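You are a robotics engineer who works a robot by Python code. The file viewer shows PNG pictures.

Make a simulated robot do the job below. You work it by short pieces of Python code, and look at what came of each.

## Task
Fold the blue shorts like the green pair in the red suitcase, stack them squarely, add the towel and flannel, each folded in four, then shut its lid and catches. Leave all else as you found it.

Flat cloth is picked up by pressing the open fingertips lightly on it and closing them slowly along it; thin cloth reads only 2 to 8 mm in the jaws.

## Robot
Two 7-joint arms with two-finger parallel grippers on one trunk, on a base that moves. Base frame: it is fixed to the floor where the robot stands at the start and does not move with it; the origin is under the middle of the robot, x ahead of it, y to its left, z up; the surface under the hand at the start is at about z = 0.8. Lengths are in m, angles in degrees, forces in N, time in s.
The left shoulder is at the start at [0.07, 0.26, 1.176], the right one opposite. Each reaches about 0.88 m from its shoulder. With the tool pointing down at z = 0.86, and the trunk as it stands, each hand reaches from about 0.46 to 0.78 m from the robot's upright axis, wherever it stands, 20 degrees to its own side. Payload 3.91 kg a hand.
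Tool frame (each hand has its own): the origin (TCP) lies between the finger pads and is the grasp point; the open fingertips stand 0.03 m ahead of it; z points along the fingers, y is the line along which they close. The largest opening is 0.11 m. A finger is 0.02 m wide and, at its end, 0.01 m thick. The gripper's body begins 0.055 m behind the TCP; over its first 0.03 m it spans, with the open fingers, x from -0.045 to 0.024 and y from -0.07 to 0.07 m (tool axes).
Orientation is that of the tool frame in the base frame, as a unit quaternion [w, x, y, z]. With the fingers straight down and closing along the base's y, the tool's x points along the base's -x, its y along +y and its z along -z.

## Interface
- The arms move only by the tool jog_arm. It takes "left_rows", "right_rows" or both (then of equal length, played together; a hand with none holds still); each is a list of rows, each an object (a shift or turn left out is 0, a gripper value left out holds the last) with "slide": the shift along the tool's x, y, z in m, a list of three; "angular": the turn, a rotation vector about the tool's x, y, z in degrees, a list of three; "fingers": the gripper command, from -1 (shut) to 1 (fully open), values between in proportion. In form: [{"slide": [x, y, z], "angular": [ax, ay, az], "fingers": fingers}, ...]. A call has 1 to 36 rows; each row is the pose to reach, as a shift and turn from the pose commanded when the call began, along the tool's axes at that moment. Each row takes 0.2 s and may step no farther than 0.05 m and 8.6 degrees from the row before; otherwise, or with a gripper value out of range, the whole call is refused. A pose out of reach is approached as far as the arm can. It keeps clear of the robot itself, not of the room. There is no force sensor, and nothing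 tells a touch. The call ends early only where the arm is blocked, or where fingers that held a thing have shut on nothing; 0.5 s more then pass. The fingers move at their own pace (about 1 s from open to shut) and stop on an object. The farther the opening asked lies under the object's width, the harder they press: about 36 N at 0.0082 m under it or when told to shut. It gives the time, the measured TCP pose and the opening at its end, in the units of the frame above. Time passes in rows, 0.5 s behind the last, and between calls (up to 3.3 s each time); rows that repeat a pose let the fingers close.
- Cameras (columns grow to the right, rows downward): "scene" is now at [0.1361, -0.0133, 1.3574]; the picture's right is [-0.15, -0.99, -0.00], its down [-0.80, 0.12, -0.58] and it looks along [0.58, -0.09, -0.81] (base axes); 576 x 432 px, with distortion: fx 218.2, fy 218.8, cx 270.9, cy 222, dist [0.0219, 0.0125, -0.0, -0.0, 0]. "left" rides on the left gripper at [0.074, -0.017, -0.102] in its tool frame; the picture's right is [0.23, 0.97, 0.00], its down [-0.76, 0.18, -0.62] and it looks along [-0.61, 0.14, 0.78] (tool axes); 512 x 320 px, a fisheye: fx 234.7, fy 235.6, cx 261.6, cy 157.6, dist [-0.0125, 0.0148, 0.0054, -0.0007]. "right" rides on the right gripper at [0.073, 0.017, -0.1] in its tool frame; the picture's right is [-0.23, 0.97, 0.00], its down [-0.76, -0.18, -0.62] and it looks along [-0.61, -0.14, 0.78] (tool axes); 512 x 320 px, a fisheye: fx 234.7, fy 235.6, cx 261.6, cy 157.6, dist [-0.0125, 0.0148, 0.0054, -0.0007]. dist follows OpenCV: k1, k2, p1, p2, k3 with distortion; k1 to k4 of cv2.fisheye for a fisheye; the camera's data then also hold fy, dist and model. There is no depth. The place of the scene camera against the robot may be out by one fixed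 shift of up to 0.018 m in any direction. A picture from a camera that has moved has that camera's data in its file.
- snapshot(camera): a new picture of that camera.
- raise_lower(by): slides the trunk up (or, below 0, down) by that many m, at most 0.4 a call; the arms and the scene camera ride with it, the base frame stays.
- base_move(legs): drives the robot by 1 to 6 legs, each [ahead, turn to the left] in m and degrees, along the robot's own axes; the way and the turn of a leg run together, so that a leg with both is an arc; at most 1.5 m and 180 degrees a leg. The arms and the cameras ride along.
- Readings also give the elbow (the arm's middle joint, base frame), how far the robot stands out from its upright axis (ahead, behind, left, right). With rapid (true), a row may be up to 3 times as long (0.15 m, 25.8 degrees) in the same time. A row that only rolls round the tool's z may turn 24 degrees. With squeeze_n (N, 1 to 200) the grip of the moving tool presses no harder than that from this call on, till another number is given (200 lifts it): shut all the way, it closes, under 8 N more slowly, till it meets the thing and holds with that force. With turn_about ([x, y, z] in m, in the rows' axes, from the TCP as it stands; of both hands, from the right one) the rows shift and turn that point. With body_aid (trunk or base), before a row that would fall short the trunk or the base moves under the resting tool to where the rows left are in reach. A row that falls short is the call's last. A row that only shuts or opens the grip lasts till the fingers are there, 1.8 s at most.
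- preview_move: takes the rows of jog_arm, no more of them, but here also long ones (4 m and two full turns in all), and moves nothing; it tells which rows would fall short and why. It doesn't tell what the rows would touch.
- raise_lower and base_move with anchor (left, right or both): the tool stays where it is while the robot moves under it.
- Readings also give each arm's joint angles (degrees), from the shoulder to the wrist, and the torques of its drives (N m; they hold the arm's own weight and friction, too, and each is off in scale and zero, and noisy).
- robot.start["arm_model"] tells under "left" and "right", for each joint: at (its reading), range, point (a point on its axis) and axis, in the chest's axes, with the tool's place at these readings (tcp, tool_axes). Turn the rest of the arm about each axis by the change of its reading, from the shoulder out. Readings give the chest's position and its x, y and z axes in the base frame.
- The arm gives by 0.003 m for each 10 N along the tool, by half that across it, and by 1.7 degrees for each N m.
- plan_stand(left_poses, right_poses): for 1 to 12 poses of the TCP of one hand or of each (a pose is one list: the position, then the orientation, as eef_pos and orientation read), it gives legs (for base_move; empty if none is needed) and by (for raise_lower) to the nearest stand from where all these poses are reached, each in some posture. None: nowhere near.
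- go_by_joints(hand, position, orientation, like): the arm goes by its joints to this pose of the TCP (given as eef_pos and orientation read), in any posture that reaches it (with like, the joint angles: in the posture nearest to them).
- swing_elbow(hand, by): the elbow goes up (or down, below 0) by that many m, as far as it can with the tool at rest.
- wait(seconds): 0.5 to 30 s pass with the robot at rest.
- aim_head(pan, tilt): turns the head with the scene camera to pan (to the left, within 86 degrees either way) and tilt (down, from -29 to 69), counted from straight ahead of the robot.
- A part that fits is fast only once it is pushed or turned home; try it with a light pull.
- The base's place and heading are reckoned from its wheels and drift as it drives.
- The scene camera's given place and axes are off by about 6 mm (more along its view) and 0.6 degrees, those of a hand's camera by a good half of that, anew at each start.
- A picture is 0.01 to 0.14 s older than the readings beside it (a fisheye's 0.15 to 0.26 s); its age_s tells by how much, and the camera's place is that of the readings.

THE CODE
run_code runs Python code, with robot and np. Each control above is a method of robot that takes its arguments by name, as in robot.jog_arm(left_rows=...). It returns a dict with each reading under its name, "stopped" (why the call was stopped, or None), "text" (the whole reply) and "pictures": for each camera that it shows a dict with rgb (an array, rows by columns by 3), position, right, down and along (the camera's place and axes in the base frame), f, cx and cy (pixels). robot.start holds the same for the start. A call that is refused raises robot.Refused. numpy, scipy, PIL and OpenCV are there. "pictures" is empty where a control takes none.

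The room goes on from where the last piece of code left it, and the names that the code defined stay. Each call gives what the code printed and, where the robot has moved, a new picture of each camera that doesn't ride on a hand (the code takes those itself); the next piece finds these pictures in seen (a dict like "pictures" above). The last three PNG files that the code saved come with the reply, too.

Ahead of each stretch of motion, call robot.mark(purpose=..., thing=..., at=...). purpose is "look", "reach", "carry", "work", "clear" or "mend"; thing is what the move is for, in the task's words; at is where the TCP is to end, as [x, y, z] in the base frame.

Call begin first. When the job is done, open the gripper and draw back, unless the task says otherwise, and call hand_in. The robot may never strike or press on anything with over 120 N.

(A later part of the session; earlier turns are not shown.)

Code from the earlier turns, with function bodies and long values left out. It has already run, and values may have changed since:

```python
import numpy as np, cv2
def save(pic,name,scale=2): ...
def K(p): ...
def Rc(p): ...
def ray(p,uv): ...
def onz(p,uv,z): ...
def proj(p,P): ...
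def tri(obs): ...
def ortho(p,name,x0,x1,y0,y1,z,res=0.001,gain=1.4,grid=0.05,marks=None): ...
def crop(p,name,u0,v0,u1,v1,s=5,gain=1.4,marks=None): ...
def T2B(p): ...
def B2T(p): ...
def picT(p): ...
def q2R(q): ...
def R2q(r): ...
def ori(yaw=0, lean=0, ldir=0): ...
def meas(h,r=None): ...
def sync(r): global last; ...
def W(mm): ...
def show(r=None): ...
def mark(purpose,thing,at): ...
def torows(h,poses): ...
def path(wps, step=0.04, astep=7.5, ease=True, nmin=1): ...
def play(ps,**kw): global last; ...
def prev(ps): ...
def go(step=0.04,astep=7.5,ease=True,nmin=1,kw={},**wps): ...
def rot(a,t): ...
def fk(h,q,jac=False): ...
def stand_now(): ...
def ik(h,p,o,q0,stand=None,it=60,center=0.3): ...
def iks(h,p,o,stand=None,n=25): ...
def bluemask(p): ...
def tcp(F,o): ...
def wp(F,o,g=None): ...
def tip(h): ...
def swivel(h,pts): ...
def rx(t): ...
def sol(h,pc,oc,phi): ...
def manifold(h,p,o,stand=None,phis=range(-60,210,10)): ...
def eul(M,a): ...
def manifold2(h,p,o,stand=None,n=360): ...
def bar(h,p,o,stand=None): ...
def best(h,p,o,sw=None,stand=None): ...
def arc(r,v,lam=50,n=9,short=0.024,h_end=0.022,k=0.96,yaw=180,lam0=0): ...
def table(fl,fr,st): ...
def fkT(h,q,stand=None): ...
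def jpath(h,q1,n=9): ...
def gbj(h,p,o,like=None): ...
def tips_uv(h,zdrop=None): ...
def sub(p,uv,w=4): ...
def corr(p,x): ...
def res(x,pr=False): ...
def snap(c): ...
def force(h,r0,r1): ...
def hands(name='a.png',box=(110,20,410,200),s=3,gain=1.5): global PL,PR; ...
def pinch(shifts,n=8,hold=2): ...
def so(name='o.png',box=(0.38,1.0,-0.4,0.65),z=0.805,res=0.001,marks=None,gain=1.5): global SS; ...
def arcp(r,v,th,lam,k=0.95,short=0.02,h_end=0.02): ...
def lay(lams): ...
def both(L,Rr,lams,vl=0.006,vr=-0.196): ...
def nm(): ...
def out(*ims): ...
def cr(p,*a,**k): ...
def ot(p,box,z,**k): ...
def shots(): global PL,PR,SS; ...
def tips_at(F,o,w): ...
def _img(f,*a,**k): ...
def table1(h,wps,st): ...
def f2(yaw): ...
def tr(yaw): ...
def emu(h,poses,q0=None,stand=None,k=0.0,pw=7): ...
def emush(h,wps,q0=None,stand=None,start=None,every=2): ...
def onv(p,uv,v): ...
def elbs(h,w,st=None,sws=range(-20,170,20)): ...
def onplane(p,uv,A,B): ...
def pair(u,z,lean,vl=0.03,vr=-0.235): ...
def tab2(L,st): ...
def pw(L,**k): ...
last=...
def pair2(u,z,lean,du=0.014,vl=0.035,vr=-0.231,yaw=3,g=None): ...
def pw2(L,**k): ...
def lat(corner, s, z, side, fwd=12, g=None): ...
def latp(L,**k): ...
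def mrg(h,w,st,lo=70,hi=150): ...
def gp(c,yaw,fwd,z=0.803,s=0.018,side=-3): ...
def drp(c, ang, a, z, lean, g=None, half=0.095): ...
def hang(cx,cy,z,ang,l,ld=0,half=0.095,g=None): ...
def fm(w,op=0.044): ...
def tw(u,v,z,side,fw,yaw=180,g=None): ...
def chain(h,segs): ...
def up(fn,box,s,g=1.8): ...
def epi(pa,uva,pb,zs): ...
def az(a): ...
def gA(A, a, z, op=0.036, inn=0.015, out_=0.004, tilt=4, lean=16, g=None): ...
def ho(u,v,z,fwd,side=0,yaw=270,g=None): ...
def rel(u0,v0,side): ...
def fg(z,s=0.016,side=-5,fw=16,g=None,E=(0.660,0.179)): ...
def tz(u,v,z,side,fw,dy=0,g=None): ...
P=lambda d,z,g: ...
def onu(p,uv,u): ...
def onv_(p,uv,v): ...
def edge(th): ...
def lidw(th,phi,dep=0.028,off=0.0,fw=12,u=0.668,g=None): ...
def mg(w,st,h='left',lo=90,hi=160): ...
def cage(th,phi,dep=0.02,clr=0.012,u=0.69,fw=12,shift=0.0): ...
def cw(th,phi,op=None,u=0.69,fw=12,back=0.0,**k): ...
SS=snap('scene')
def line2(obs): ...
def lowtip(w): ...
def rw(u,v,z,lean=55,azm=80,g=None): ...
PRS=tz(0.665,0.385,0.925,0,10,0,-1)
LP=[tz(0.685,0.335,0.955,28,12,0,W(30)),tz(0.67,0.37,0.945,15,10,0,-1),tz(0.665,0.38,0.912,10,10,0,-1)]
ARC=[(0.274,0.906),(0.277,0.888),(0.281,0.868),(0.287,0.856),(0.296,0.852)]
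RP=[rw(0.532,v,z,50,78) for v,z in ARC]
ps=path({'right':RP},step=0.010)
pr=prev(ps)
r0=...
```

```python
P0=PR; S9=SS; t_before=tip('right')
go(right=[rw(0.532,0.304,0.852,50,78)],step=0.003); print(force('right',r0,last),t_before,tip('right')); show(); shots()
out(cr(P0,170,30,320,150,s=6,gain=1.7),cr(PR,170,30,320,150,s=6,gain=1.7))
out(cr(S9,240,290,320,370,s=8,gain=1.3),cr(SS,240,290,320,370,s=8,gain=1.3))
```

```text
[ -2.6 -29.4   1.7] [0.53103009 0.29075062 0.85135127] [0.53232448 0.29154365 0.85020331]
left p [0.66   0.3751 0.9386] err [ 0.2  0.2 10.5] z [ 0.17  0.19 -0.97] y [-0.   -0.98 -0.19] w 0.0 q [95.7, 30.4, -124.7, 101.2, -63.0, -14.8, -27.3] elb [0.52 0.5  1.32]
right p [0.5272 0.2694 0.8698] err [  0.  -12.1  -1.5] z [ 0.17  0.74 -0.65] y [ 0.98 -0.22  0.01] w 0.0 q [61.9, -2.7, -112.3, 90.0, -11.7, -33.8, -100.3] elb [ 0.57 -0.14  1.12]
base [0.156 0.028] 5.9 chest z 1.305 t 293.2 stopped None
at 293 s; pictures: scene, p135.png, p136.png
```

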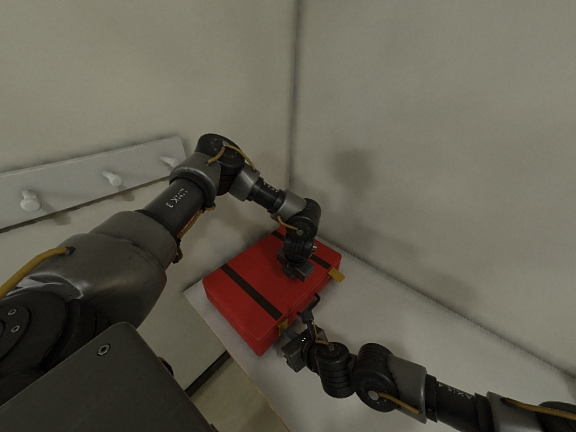

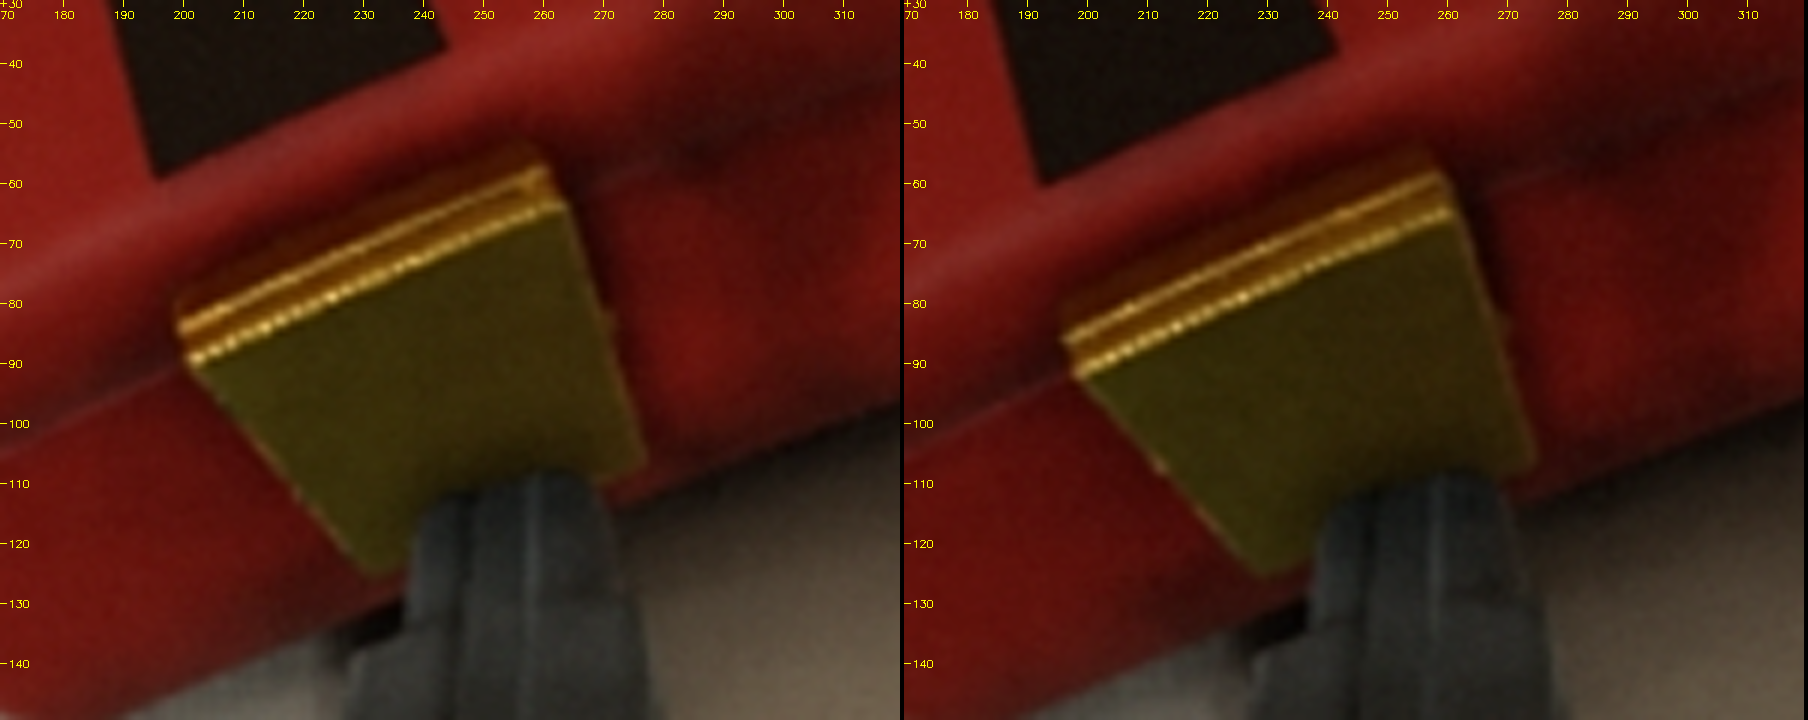

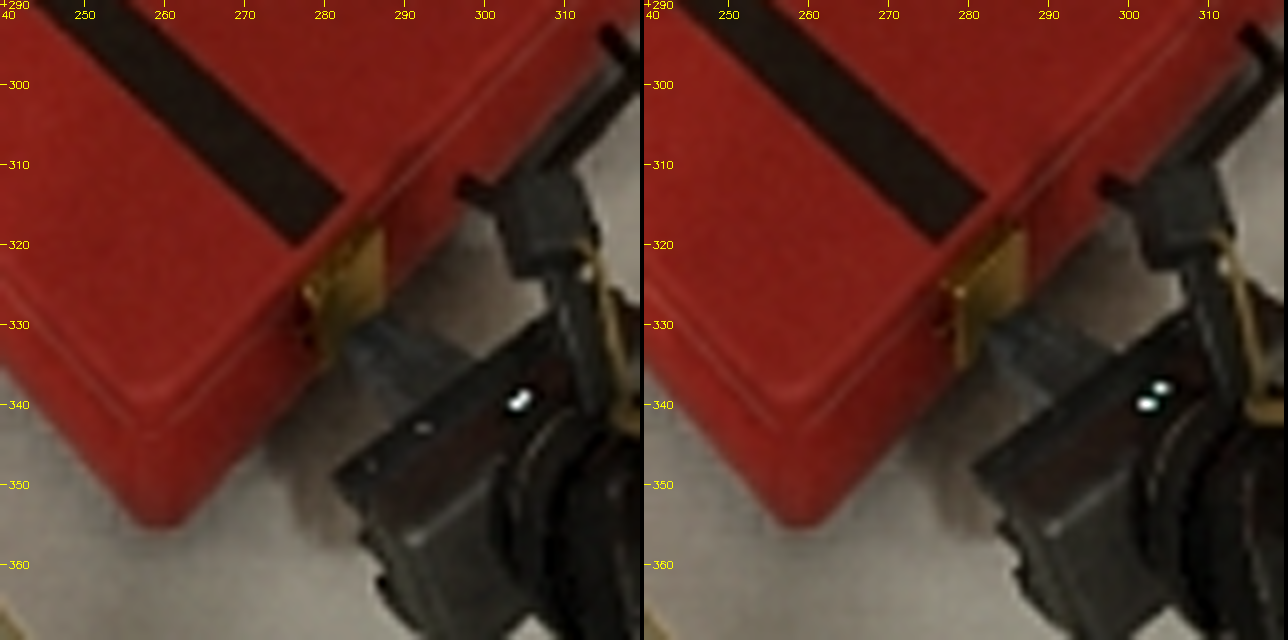

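```python
def fdir(p,e1,e2):
    n1=np.cross(*ray(p,e1)); n2=np.cross(*ray(p,e2)); d=np.cross(n1,n2); d/=np.linalg.norm(d); d*=-np.sign(d[2]); return d.round(3),np.degrees(np.arctan2(-d[2],-d[1])).round(1)
print(fdir(PR,[(198.3,92.5),(228,125)],[(261.5,65),(275.3,107)]))
print(fdir(P0,[(200.8,90.5),(230,125)],[(264,63.5),(277.5,107)]))
from scipy.optimize import least_squares
def fitflap(p,px,w=0.035):
    def f(x):
        u,v,z,al,L=x; d=np.array([0,-np.cos(al),-np.sin(al)]); a=np.array([u-w/2,v,z]); b=np.array([u+w/2,v,z])
        return (np.array(proj(p,np.array([a,b,a+L*d,b+L*d])))-np.array(px)).ravel()
    s=least_squares(f,[p['position'][0],0.302,0.895,1.5,0.052]); x=s.x; x[3]=np.degrees(x[3]); return x.round(4),np.abs(s.fun).max().round(2)
for w in (0.034,0.036): print(fitflap(PR,[(198.3,92.5),(261.5,65),(228.5,126),(275.3,107.5)],w))
out(cr(PR,190,50,285,135,s=11,gain=2.2))
```

```text
(array([ 0.007, -0.057, -0.998]), np.float64(86.8))
(array([ 0.003, -0.077, -0.997]), np.float64(85.6))
(array([5.29900e-01, 3.00500e-01, 9.00600e-01, 8.66389e+01, 4.94000e-02]), np.float64(0.6))
(array([5.29400e-01, 3.04300e-01, 8.94900e-01, 8.66389e+01, 5.23000e-02]), np.float64(0.6))
at 293 s; pictures: p137.png
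```

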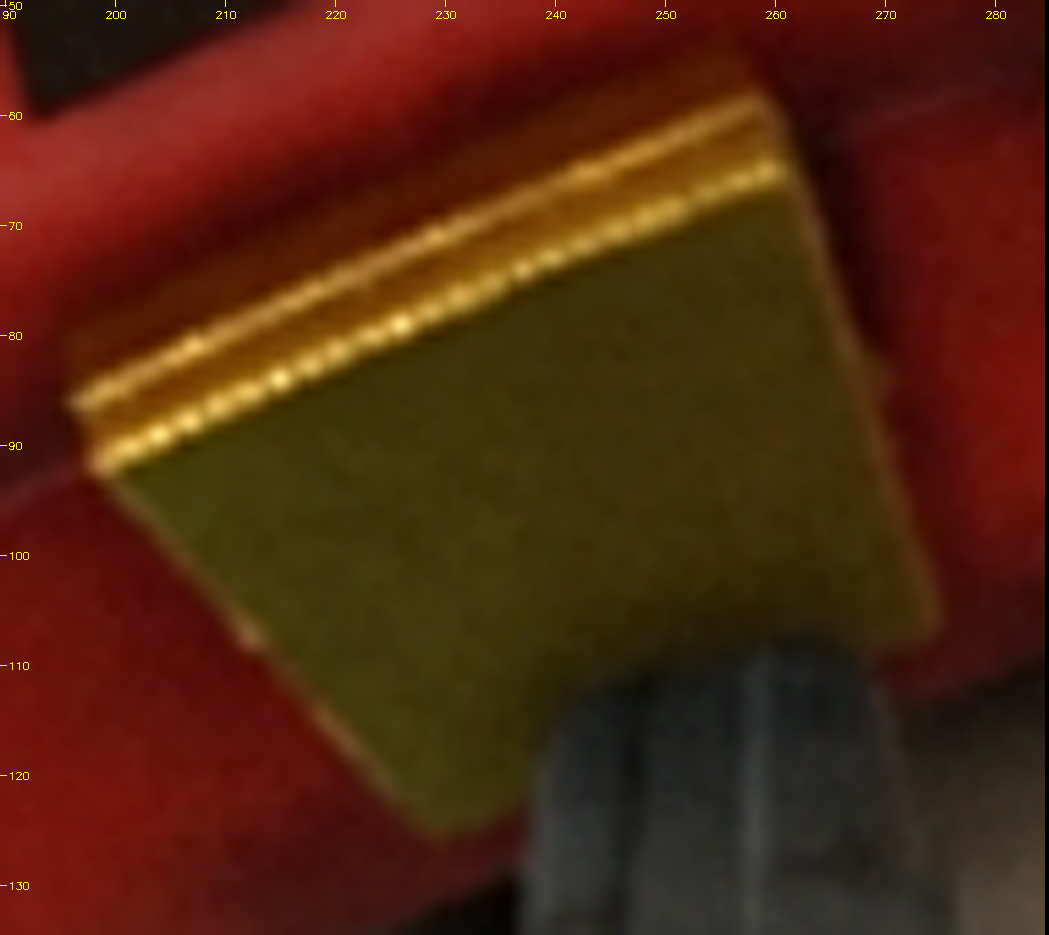

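```python
def avg(c,n=6):
    L=[snap(c) for _ in range(n)]; q=dict(L[0]); q['rgb']=np.mean([l['rgb'].astype(float) for l in L],0); return q
def edgepts(p,a,b,sgn,n=14,ch=1):
    im=p['rgb'].astype(float)[:,:,ch]; a=np.array(a,float); b=np.array(b,float); t=(b-a)/np.linalg.norm(b-a); nn=np.array([-t[1],t[0]])*sgn; P=[]
    from scipy.ndimage import map_coordinates
    s=np.arange(-4,4.01,0.1)
    for k in np.linspace(0.08,0.85,n):
        c=a+(b-a)*k; v=map_coordinates(im,[c[1]+s*nn[1],c[0]+s*nn[0]],order=1); lo=v[-8:].mean(); hi=v[:8].mean(); idx=np.where(v>(lo+hi)/2)[0]
        P.append(c+nn*s[idx.max()])
    return np.array(P)
def fang(p,e1,e2):
    ns=[]
    for e,sg in ((e1,1),(e2,-1)):
        P=edgepts(p,*e,sg); D=ray(p,P); ns.append(np.linalg.svd(D)[2][-1])
    d=np.cross(*ns); d/=np.linalg.norm(d); d*=-np.sign(d[2]); return d.round(3),np.degrees(np.arctan2(-d[2],-d[1])).round(1)
QA=avg('right')
print(fang(QA,[(198.3,92.5),(228,125)],[(261.5,65),(275.3,107)]), fang(P0,[(200.8,90.5),(230,125)],[(264,63.5),(277.5,107)]))
print(PR['position'])
q=dict(QA); q['rgb']=QA['rgb'].astype(np.uint8)
mk=[(u,0.304,z) for u in (0.5114,0.5474) for z in (0.895,0.87,0.843)]+[(u,0.311,z) for u in (0.47,0.58) for z in (0.80,0.884)]
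out(cr(q,120,20,330,170,s=7,gain=2.2,marks=mk))
```

```text
(array([ 0.002, -0.069, -0.998]), np.float64(86.0)) (array([ 0.007, -0.117, -0.993]), np.float64(83.3))
[0.53932247 0.23604622 0.99770219]
at 293 s; pictures: p138.png
```

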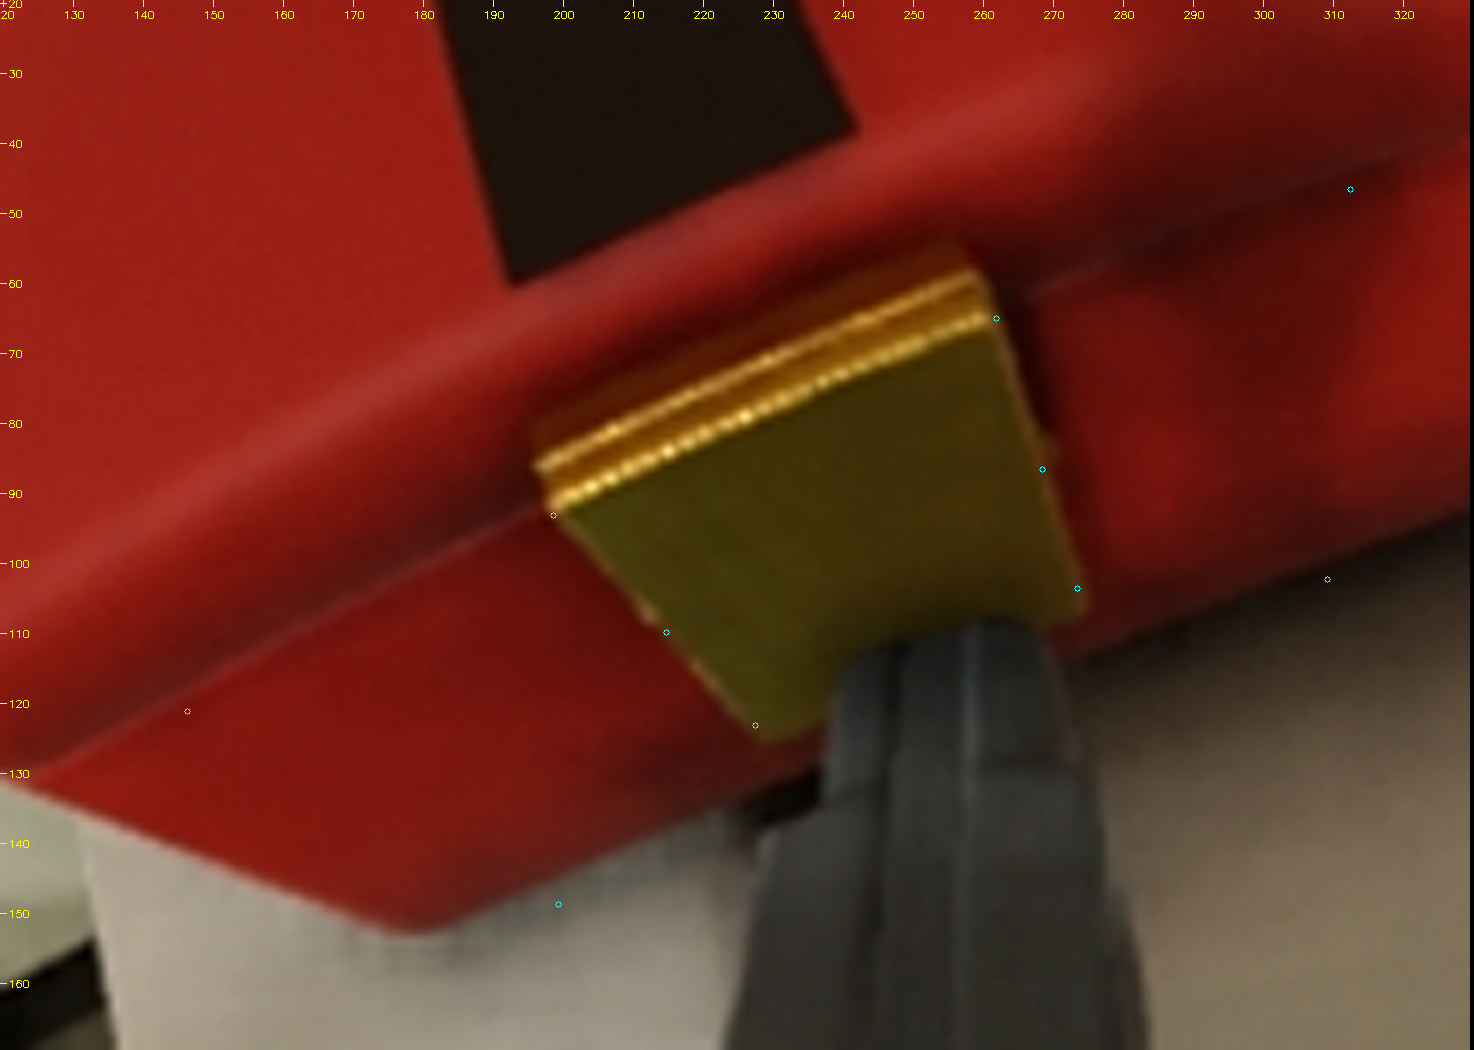

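```python
t_before=tip('right'); tl=tip('left')
go(left=[tz(0.665,0.38,0.896,10,10,0,-1)],right=[rw(0.532,0.3135,0.851,50,78)],step=0.003); print(force('right',r0,last),t_before,tip('right'),tl,tip('left')); show(); shots()
QB=avg('right'); q2=dict(QB); q2['rgb']=QB['rgb'].astype(np.uint8)
out(cr(q,170,30,320,150,s=6,gain=2),cr(q2,170,30,320,150,s=6,gain=2))
out(cr(S9,240,290,320,370,s=8,gain=1.3),cr(SS,240,290,320,370,s=8,gain=1.3))
```

```text
[ -2.2 -29.9  -1.1] [0.53232448 0.29154365 0.85020331] [0.53230881 0.29975813 0.84868281] [0.66528358 0.38076723 0.90961088] [0.66561821 0.3815815  0.90987667]
left p [0.6602 0.3757 0.9388] err [ 0.4  0.8 13.7] z [ 0.18  0.2  -0.96] y [ 0.   -0.98 -0.2 ] w 0.0 q [95.6, 30.2, -124.7, 101.0, -63.2, -15.1, -27.2] elb [0.52 0.5  1.32]
right p [0.5272 0.2777 0.8684] err [  0.  -13.3  -1.9] z [ 0.17  0.73 -0.66] y [ 0.98 -0.21  0.01] w 0.0 q [61.7, -4.0, -111.9, 88.2, -12.6, -33.3, -100.0] elb [ 0.57 -0.13  1.12]
base [0.156 0.028] 6.0 chest z 1.305 t 294.7 stopped None
at 295 s; pictures: scene, p139.png, p140.png
```

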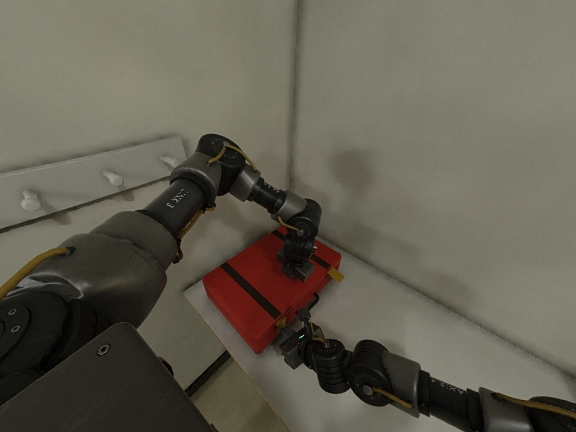

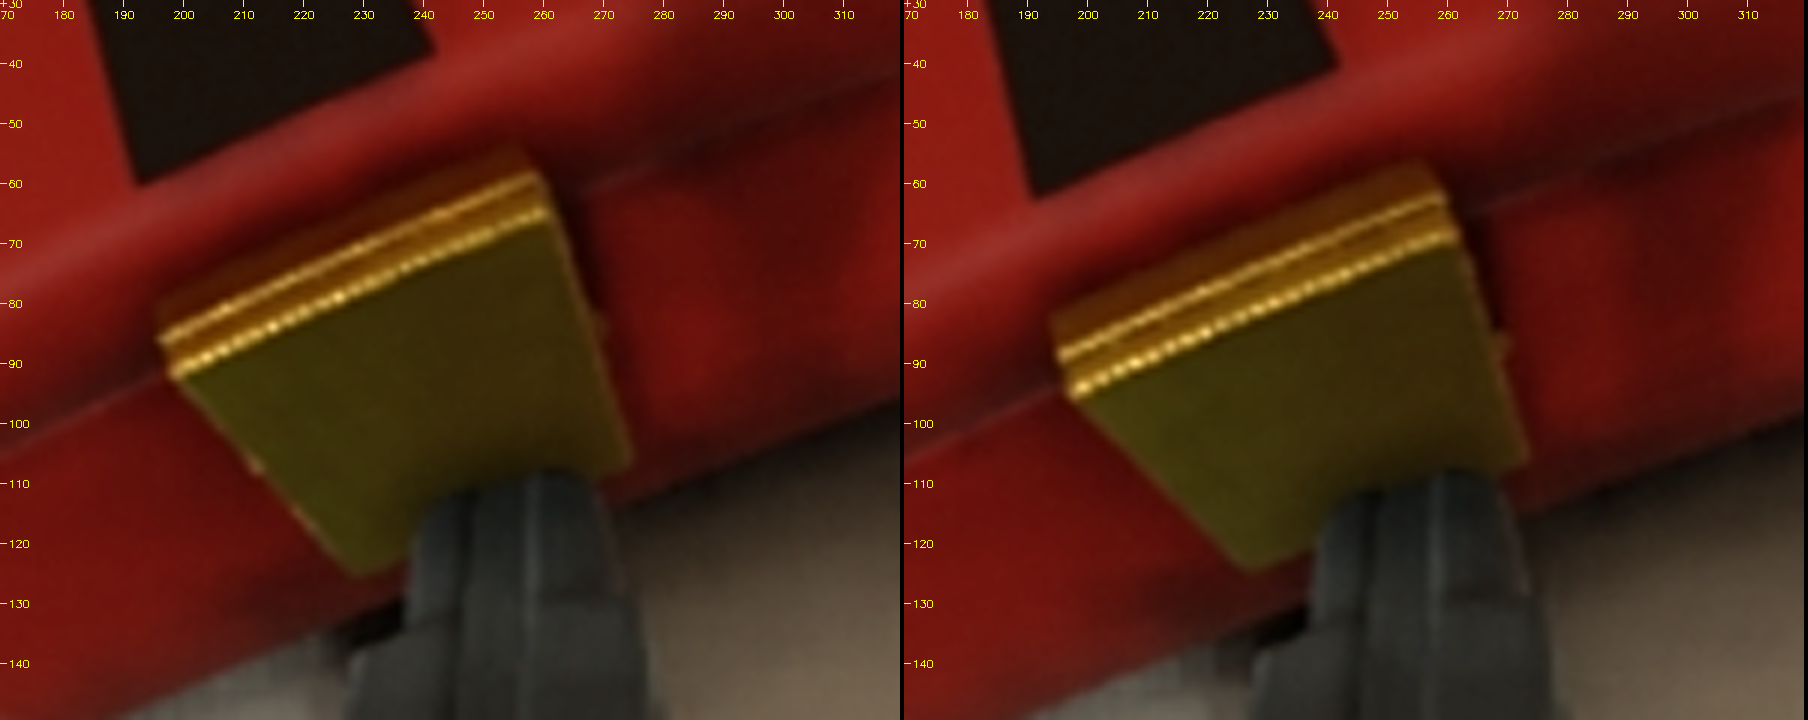

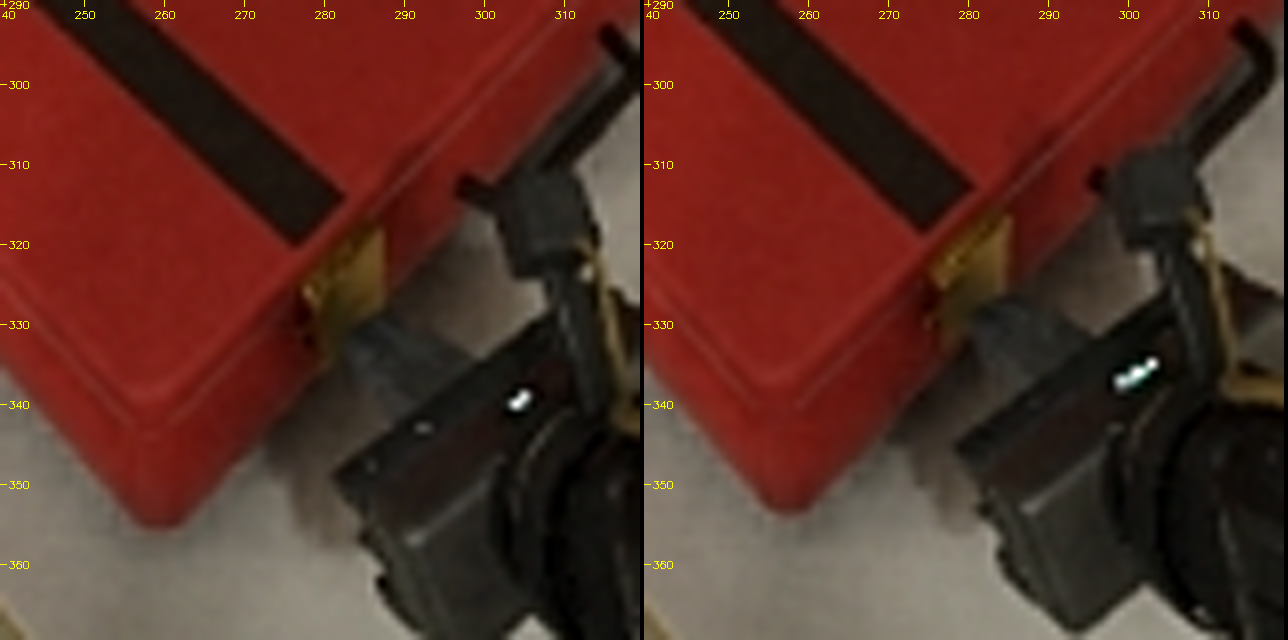

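```python
print(fang(QB,[(197,95.5),(226.5,124.5)],[(262,69),(274,106)]))
for w in (0.036,): print(fitflap(QB,[(197.2,96),(262,69),(227,125),(274,106.5)],w), fitflap(QA,[(198.3,92.5),(261.5,65),(228.5,126),(275.3,107.5)],w))
print(onz(S9,[(259.5,355.5)],0.80),onz(SS,[(257.5,353.7)],0.80))
out(cr(S9,300,240,360,300,s=10,gain=1.3),cr(SS,300,240,360,300,s=10,gain=1.3))
out(cr(q2,120,20,330,170,s=7,gain=2.2))
```

```text
(array([ 0.007, -0.016, -1.   ]), np.float64(89.1))
(array([5.28700e-01, 3.09800e-01, 8.94600e-01, 9.04774e+01, 5.30000e-02]), np.float64(0.88)) (array([5.29400e-01, 3.04300e-01, 8.94900e-01, 8.66389e+01, 5.23000e-02]), np.float64(0.6))
[[0.45160785 0.3211199  0.8       ]] [[0.45055855 0.32791688 0.8       ]]
at 295 s; pictures: p141.png, p142.png
```

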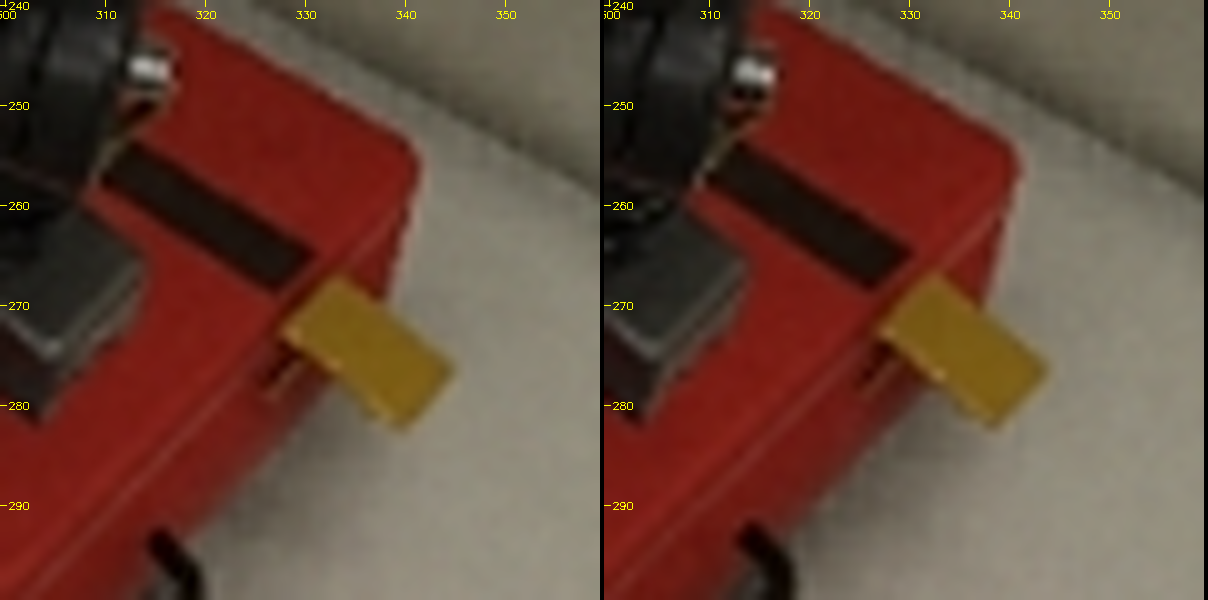

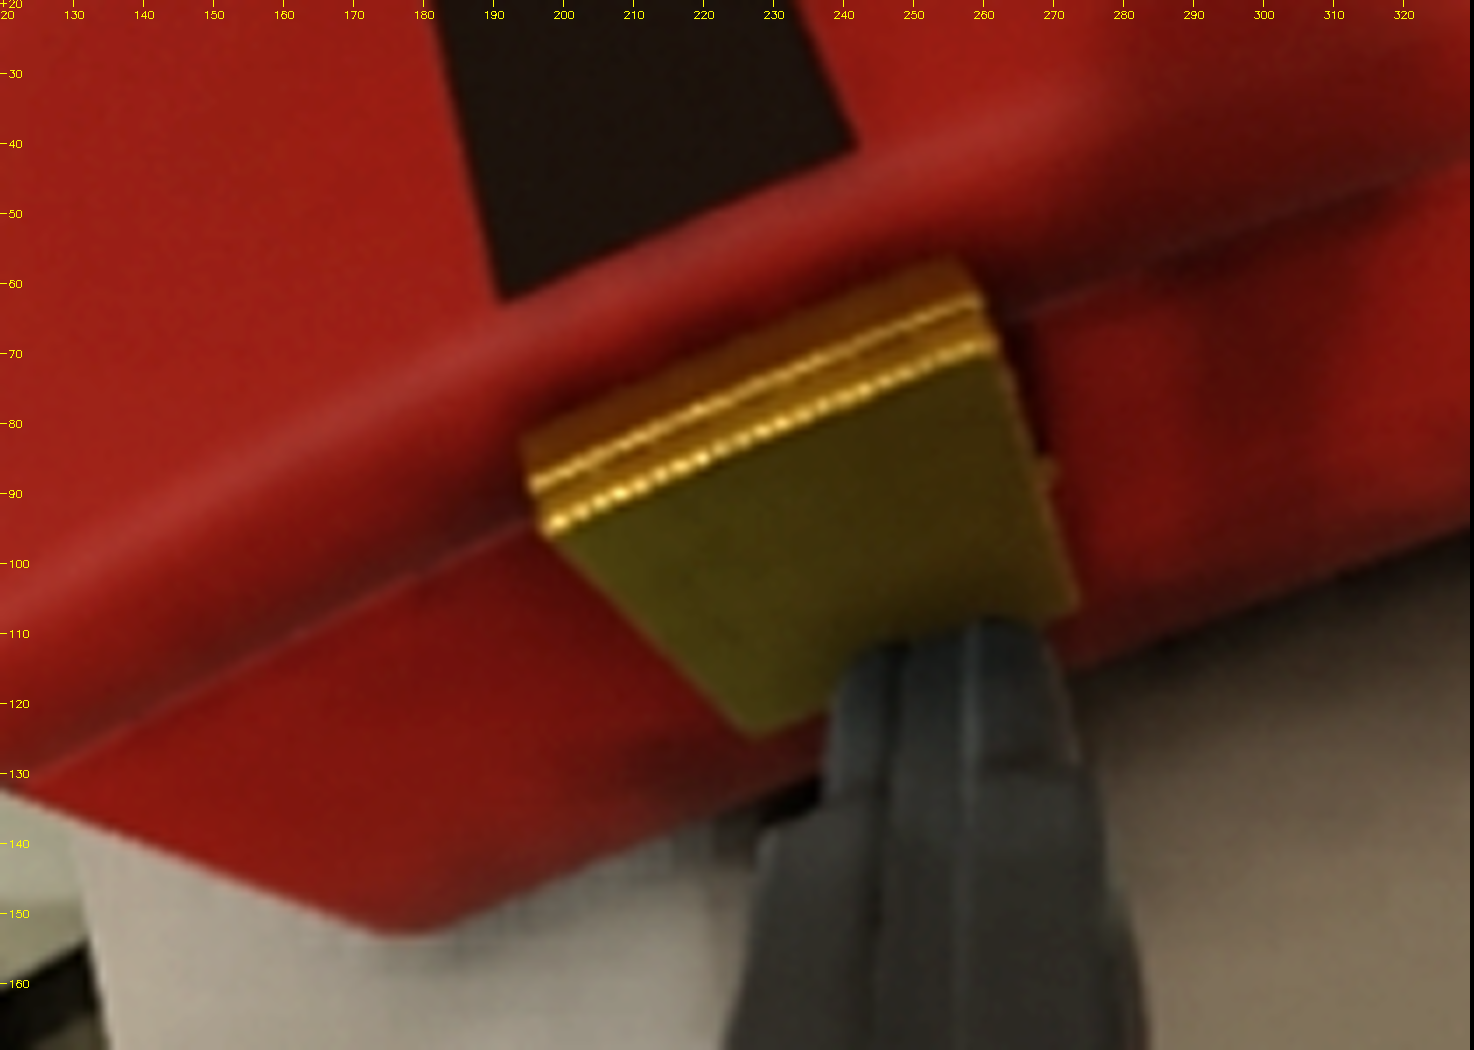

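```python
AZ,LN=60,55
RP=[rw(0.532,0.275,0.856,50,78),rw(0.56,0.245,0.885,50,76),rw(0.68,0.225,0.925,53,67),rw(0.793,0.258,0.925,LN,AZ)]
ARC=[(0.271,0.906),(0.273,0.886),(0.276,0.864),(0.281,0.849),(0.2925,0.843),(0.31,0.843)]
RA=[rw(0.795,v,z,LN,AZ) for v,z in ARC]
emush('right',RP+RA,every=2)
pr=prev(path({'right':RP+RA},step=0.02))
if 'every row' in pr['text']:
    mark('reach','catches',RP[-1][0]); go(right=RP,step=0.03); show(); shots()
    fl=[(u,v,0.896) for u in (0.773,0.809) for v in (0.257,0.309)]
    out(cr(PR,20,0,400,240,s=3,gain=1.5,marks=fl),cr(SS,240,240,360,370,s=6,gain=1.3,marks=fl))
```

```text
[0.53 0.27 0.87] [  62.   -2. -112.   90.  -11.  -33. -101.] elb [ 0.57 -0.15  1.12] w5 [0.53 0.06 1.03] err 0.000
[0.56 0.22 0.91] [  67.    6. -110.   99.  -13.  -34.  -97.] elb [ 0.59 -0.2   1.15] w5 [0.55 0.02 1.07] err 0.000
[0.64 0.2  0.94] [  71.   10. -106.   95.  -15.  -30.  -94.] elb [ 0.6  -0.22  1.17] w5 [ 0.6  -0.    1.09] err 0.000
[0.73 0.21 0.94] [  72.    7. -104.   80.  -14.  -21.  -94.] elb [ 0.61 -0.21  1.18] w5 [0.66 0.01 1.1 ] err 0.000
[0.78 0.25 0.93] [  70.   -1. -103.   61.  -13.  -13.  -95.] elb [ 0.6  -0.15  1.17] w5 [0.69 0.05 1.08] err 0.000
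[0.78 0.27 0.86] [  62.  -12. -106.   37.   -7.   -3.  -99.] elb [ 0.55 -0.09  1.13] w5 [0.68 0.08 1.01] err 0.000
[0.78 0.29 0.86] [  61.  -17. -107.   28.   -8.    1.  -99.] elb [ 0.54 -0.06  1.13] w5 [0.67 0.1  1.01] err 0.000
23 rows: every row is in reach
left p [0.6602 0.376  0.9386] err [ 0.4  1.2 13.5] z [ 0.18  0.19 -0.97] y [-0.   -0.98 -0.19] w 0.0 q [95.9, 30.2, -124.4, 101.3, -63.3, -14.6, -27.1] elb [0.52 0.5  1.32]
right p [0.7814 0.2374 0.941 ] err [ 0.7  0.7 -1.2] z [ 0.41  0.71 -0.57] y [ 0.87 -0.5   0.  ] w 0.0 q [71.1, 1.0, -103.0, 65.0, -13.5, -14.9, -93.9] elb [ 0.6  -0.16  1.17]
base [0.156 0.028] 6.0 chest z 1.3029 t 298.6 stopped None
at 299 s; pictures: scene, p143.png
```

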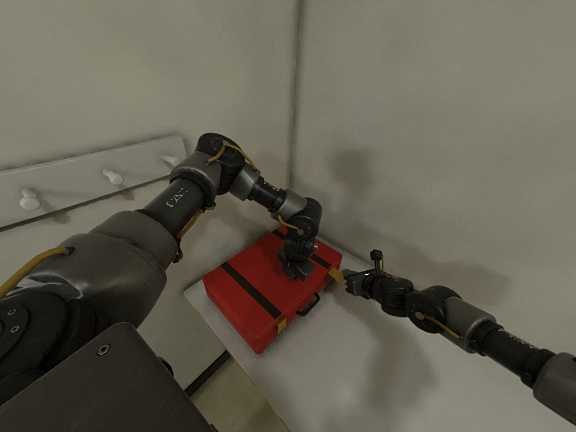

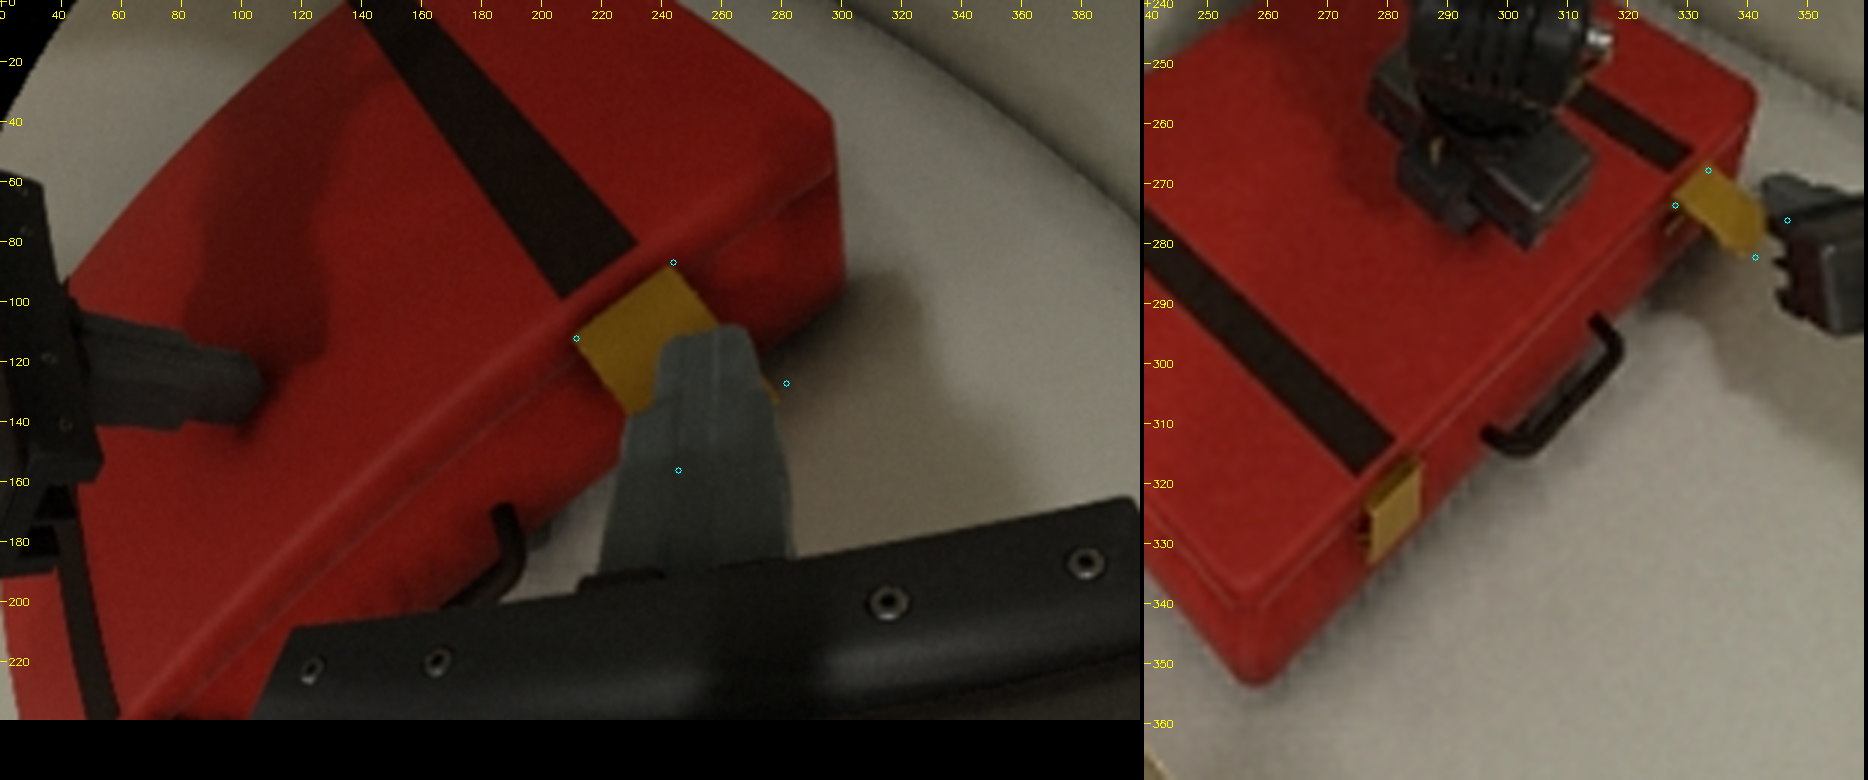

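```python
ARC=[(0.271,0.906),(0.273,0.886),(0.276,0.865),(0.281,0.851),(0.294,0.845)]
RA=[rw(0.794,v,z,LN,AZ) for v,z in ARC]
mark('work','catches',rw(0.794,0.308,0.845,LN,AZ)[0]); r0=last
go(right=RA,step=0.010); print(force('right',r0,last),tip('right')); show(); S9=snap('scene')
QC=avg('right'); q3=dict(QC); q3['rgb']=QC['rgb'].astype(np.uint8)
out(cr(q3,150,10,330,150,s=6,gain=2.2),cr(S9,300,240,370,310,s=9,gain=1.3))
```

```text
[-11.4 -17.9  16.7] [0.79504086 0.28924305 0.84680027]
left p [0.6602 0.3758 0.9386] err [ 0.4  0.9 13.5] z [ 0.18  0.19 -0.97] y [-0.   -0.98 -0.19] w 0.0 q [95.8, 30.2, -124.6, 101.1, -63.2, -14.9, -27.2] elb [0.52 0.5  1.32]
right p [0.7826 0.2679 0.8639] err [ 0.9 -4.8  1.7] z [ 0.41  0.71 -0.57] y [ 0.86 -0.5   0.  ] w 0.0 q [62.3, -10.4, -106.3, 40.3, -7.1, -4.2, -98.8] elb [ 0.56 -0.09  1.12]
base [0.156 0.028] 5.9 chest z 1.303 t 301.0 stopped None
at 301 s; pictures: scene, p144.png
```

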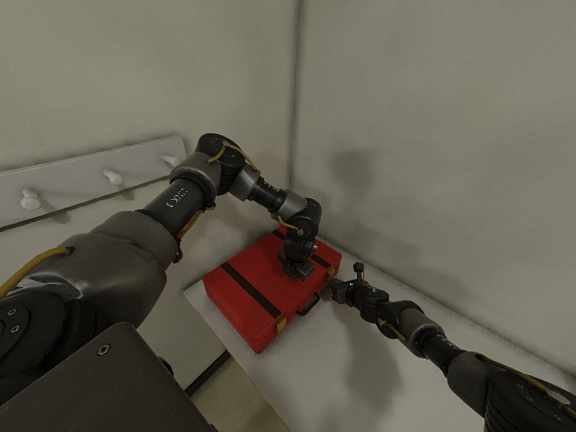

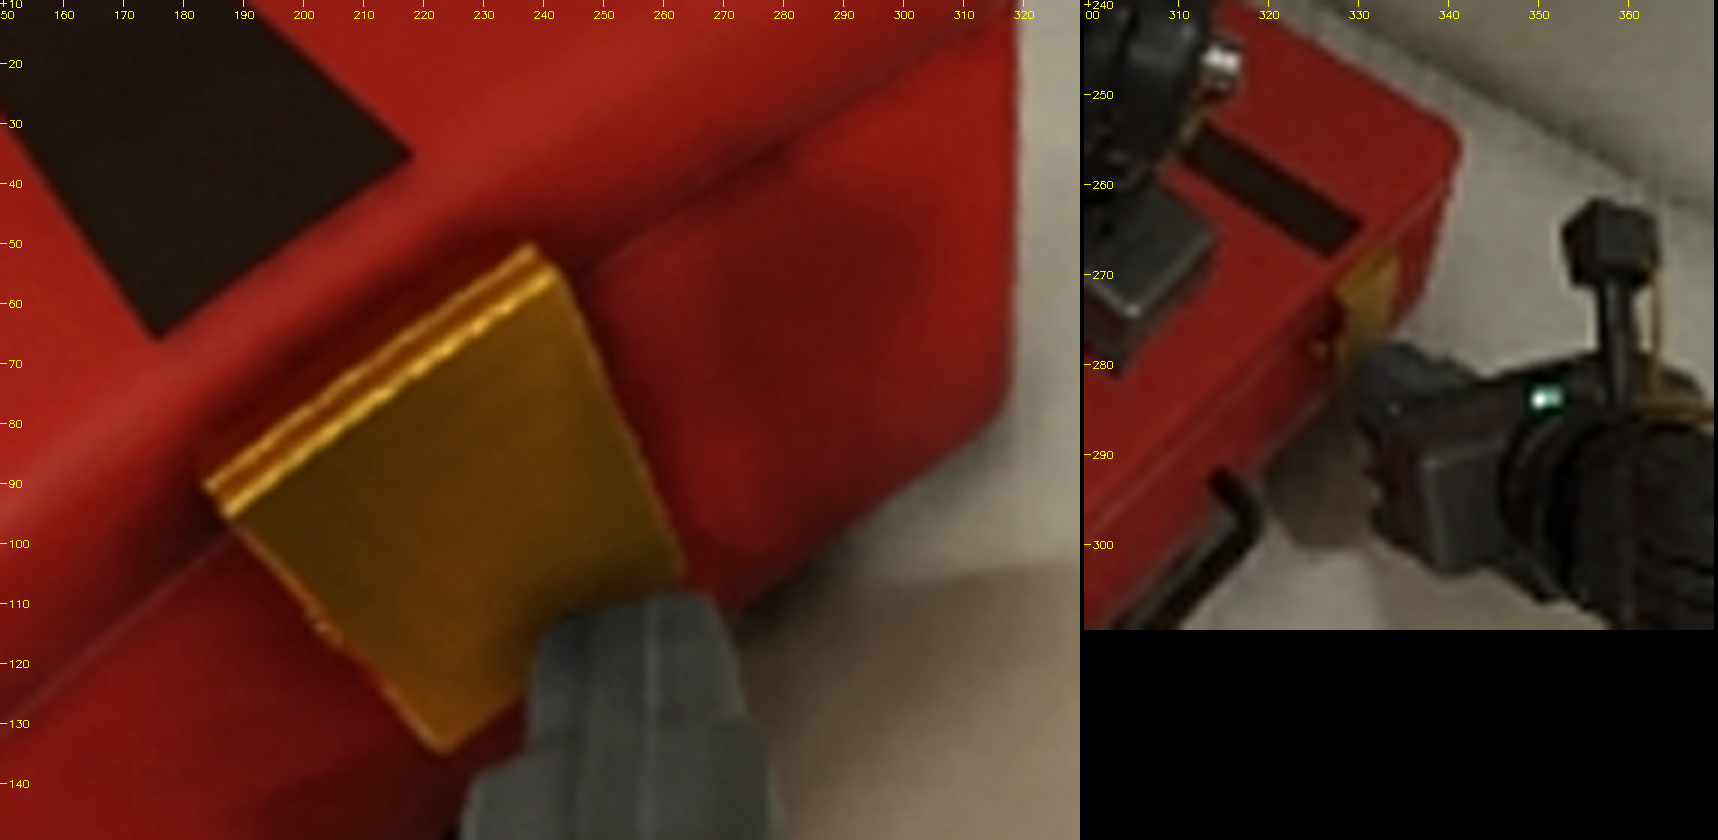

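```python
print('before',fitflap(QC,[(187,96),(243,55),(223,136),(264,105)],0.036))
t_before=tip('right')
go(right=[rw(0.795,0.307,0.845,LN,AZ)],step=0.003); print(force('right',r0,last),t_before,tip('right')); show(); SS=snap('scene')
QD=avg('right'); q4=dict(QD); q4['rgb']=QD['rgb'].astype(np.uint8)
out(cr(q3,170,30,300,150,s=7,gain=2.2),cr(q4,170,30,300,150,s=7,gain=2.2))
out(cr(S9,300,240,370,310,s=9,gain=1.3),cr(SS,300,240,370,310,s=9,gain=1.3))
```

```text
before (array([7.89100e-01, 3.03000e-01, 8.96200e-01, 8.65897e+01, 5.22000e-02]), np.float64(0.53))
[ -7.9 -33.1   5.5] [0.79504086 0.28924305 0.84680027] [0.80148623 0.29203034 0.84125553]
left p [0.6603 0.3756 0.9385] err [ 0.5  0.7 13.4] z [ 0.18  0.19 -0.96] y [-0.   -0.98 -0.2 ] w 0.0 q [95.9, 30.2, -124.6, 101.2, -63.5, -14.8, -27.1] elb [0.52 0.5  1.32]
right p [0.7887 0.2713 0.8588] err [  6.  -14.4  -3.4] z [ 0.42  0.69 -0.58] y [ 0.86 -0.52  0.01] w 0.0 q [61.9, -13.1, -106.5, 35.0, -8.2, -2.9, -98.8] elb [ 0.55 -0.07  1.12]
base [0.156 0.028] 5.9 chest z 1.3029 t 302.5 stopped None
at 303 s; pictures: scene, p145.png, p146.png
```

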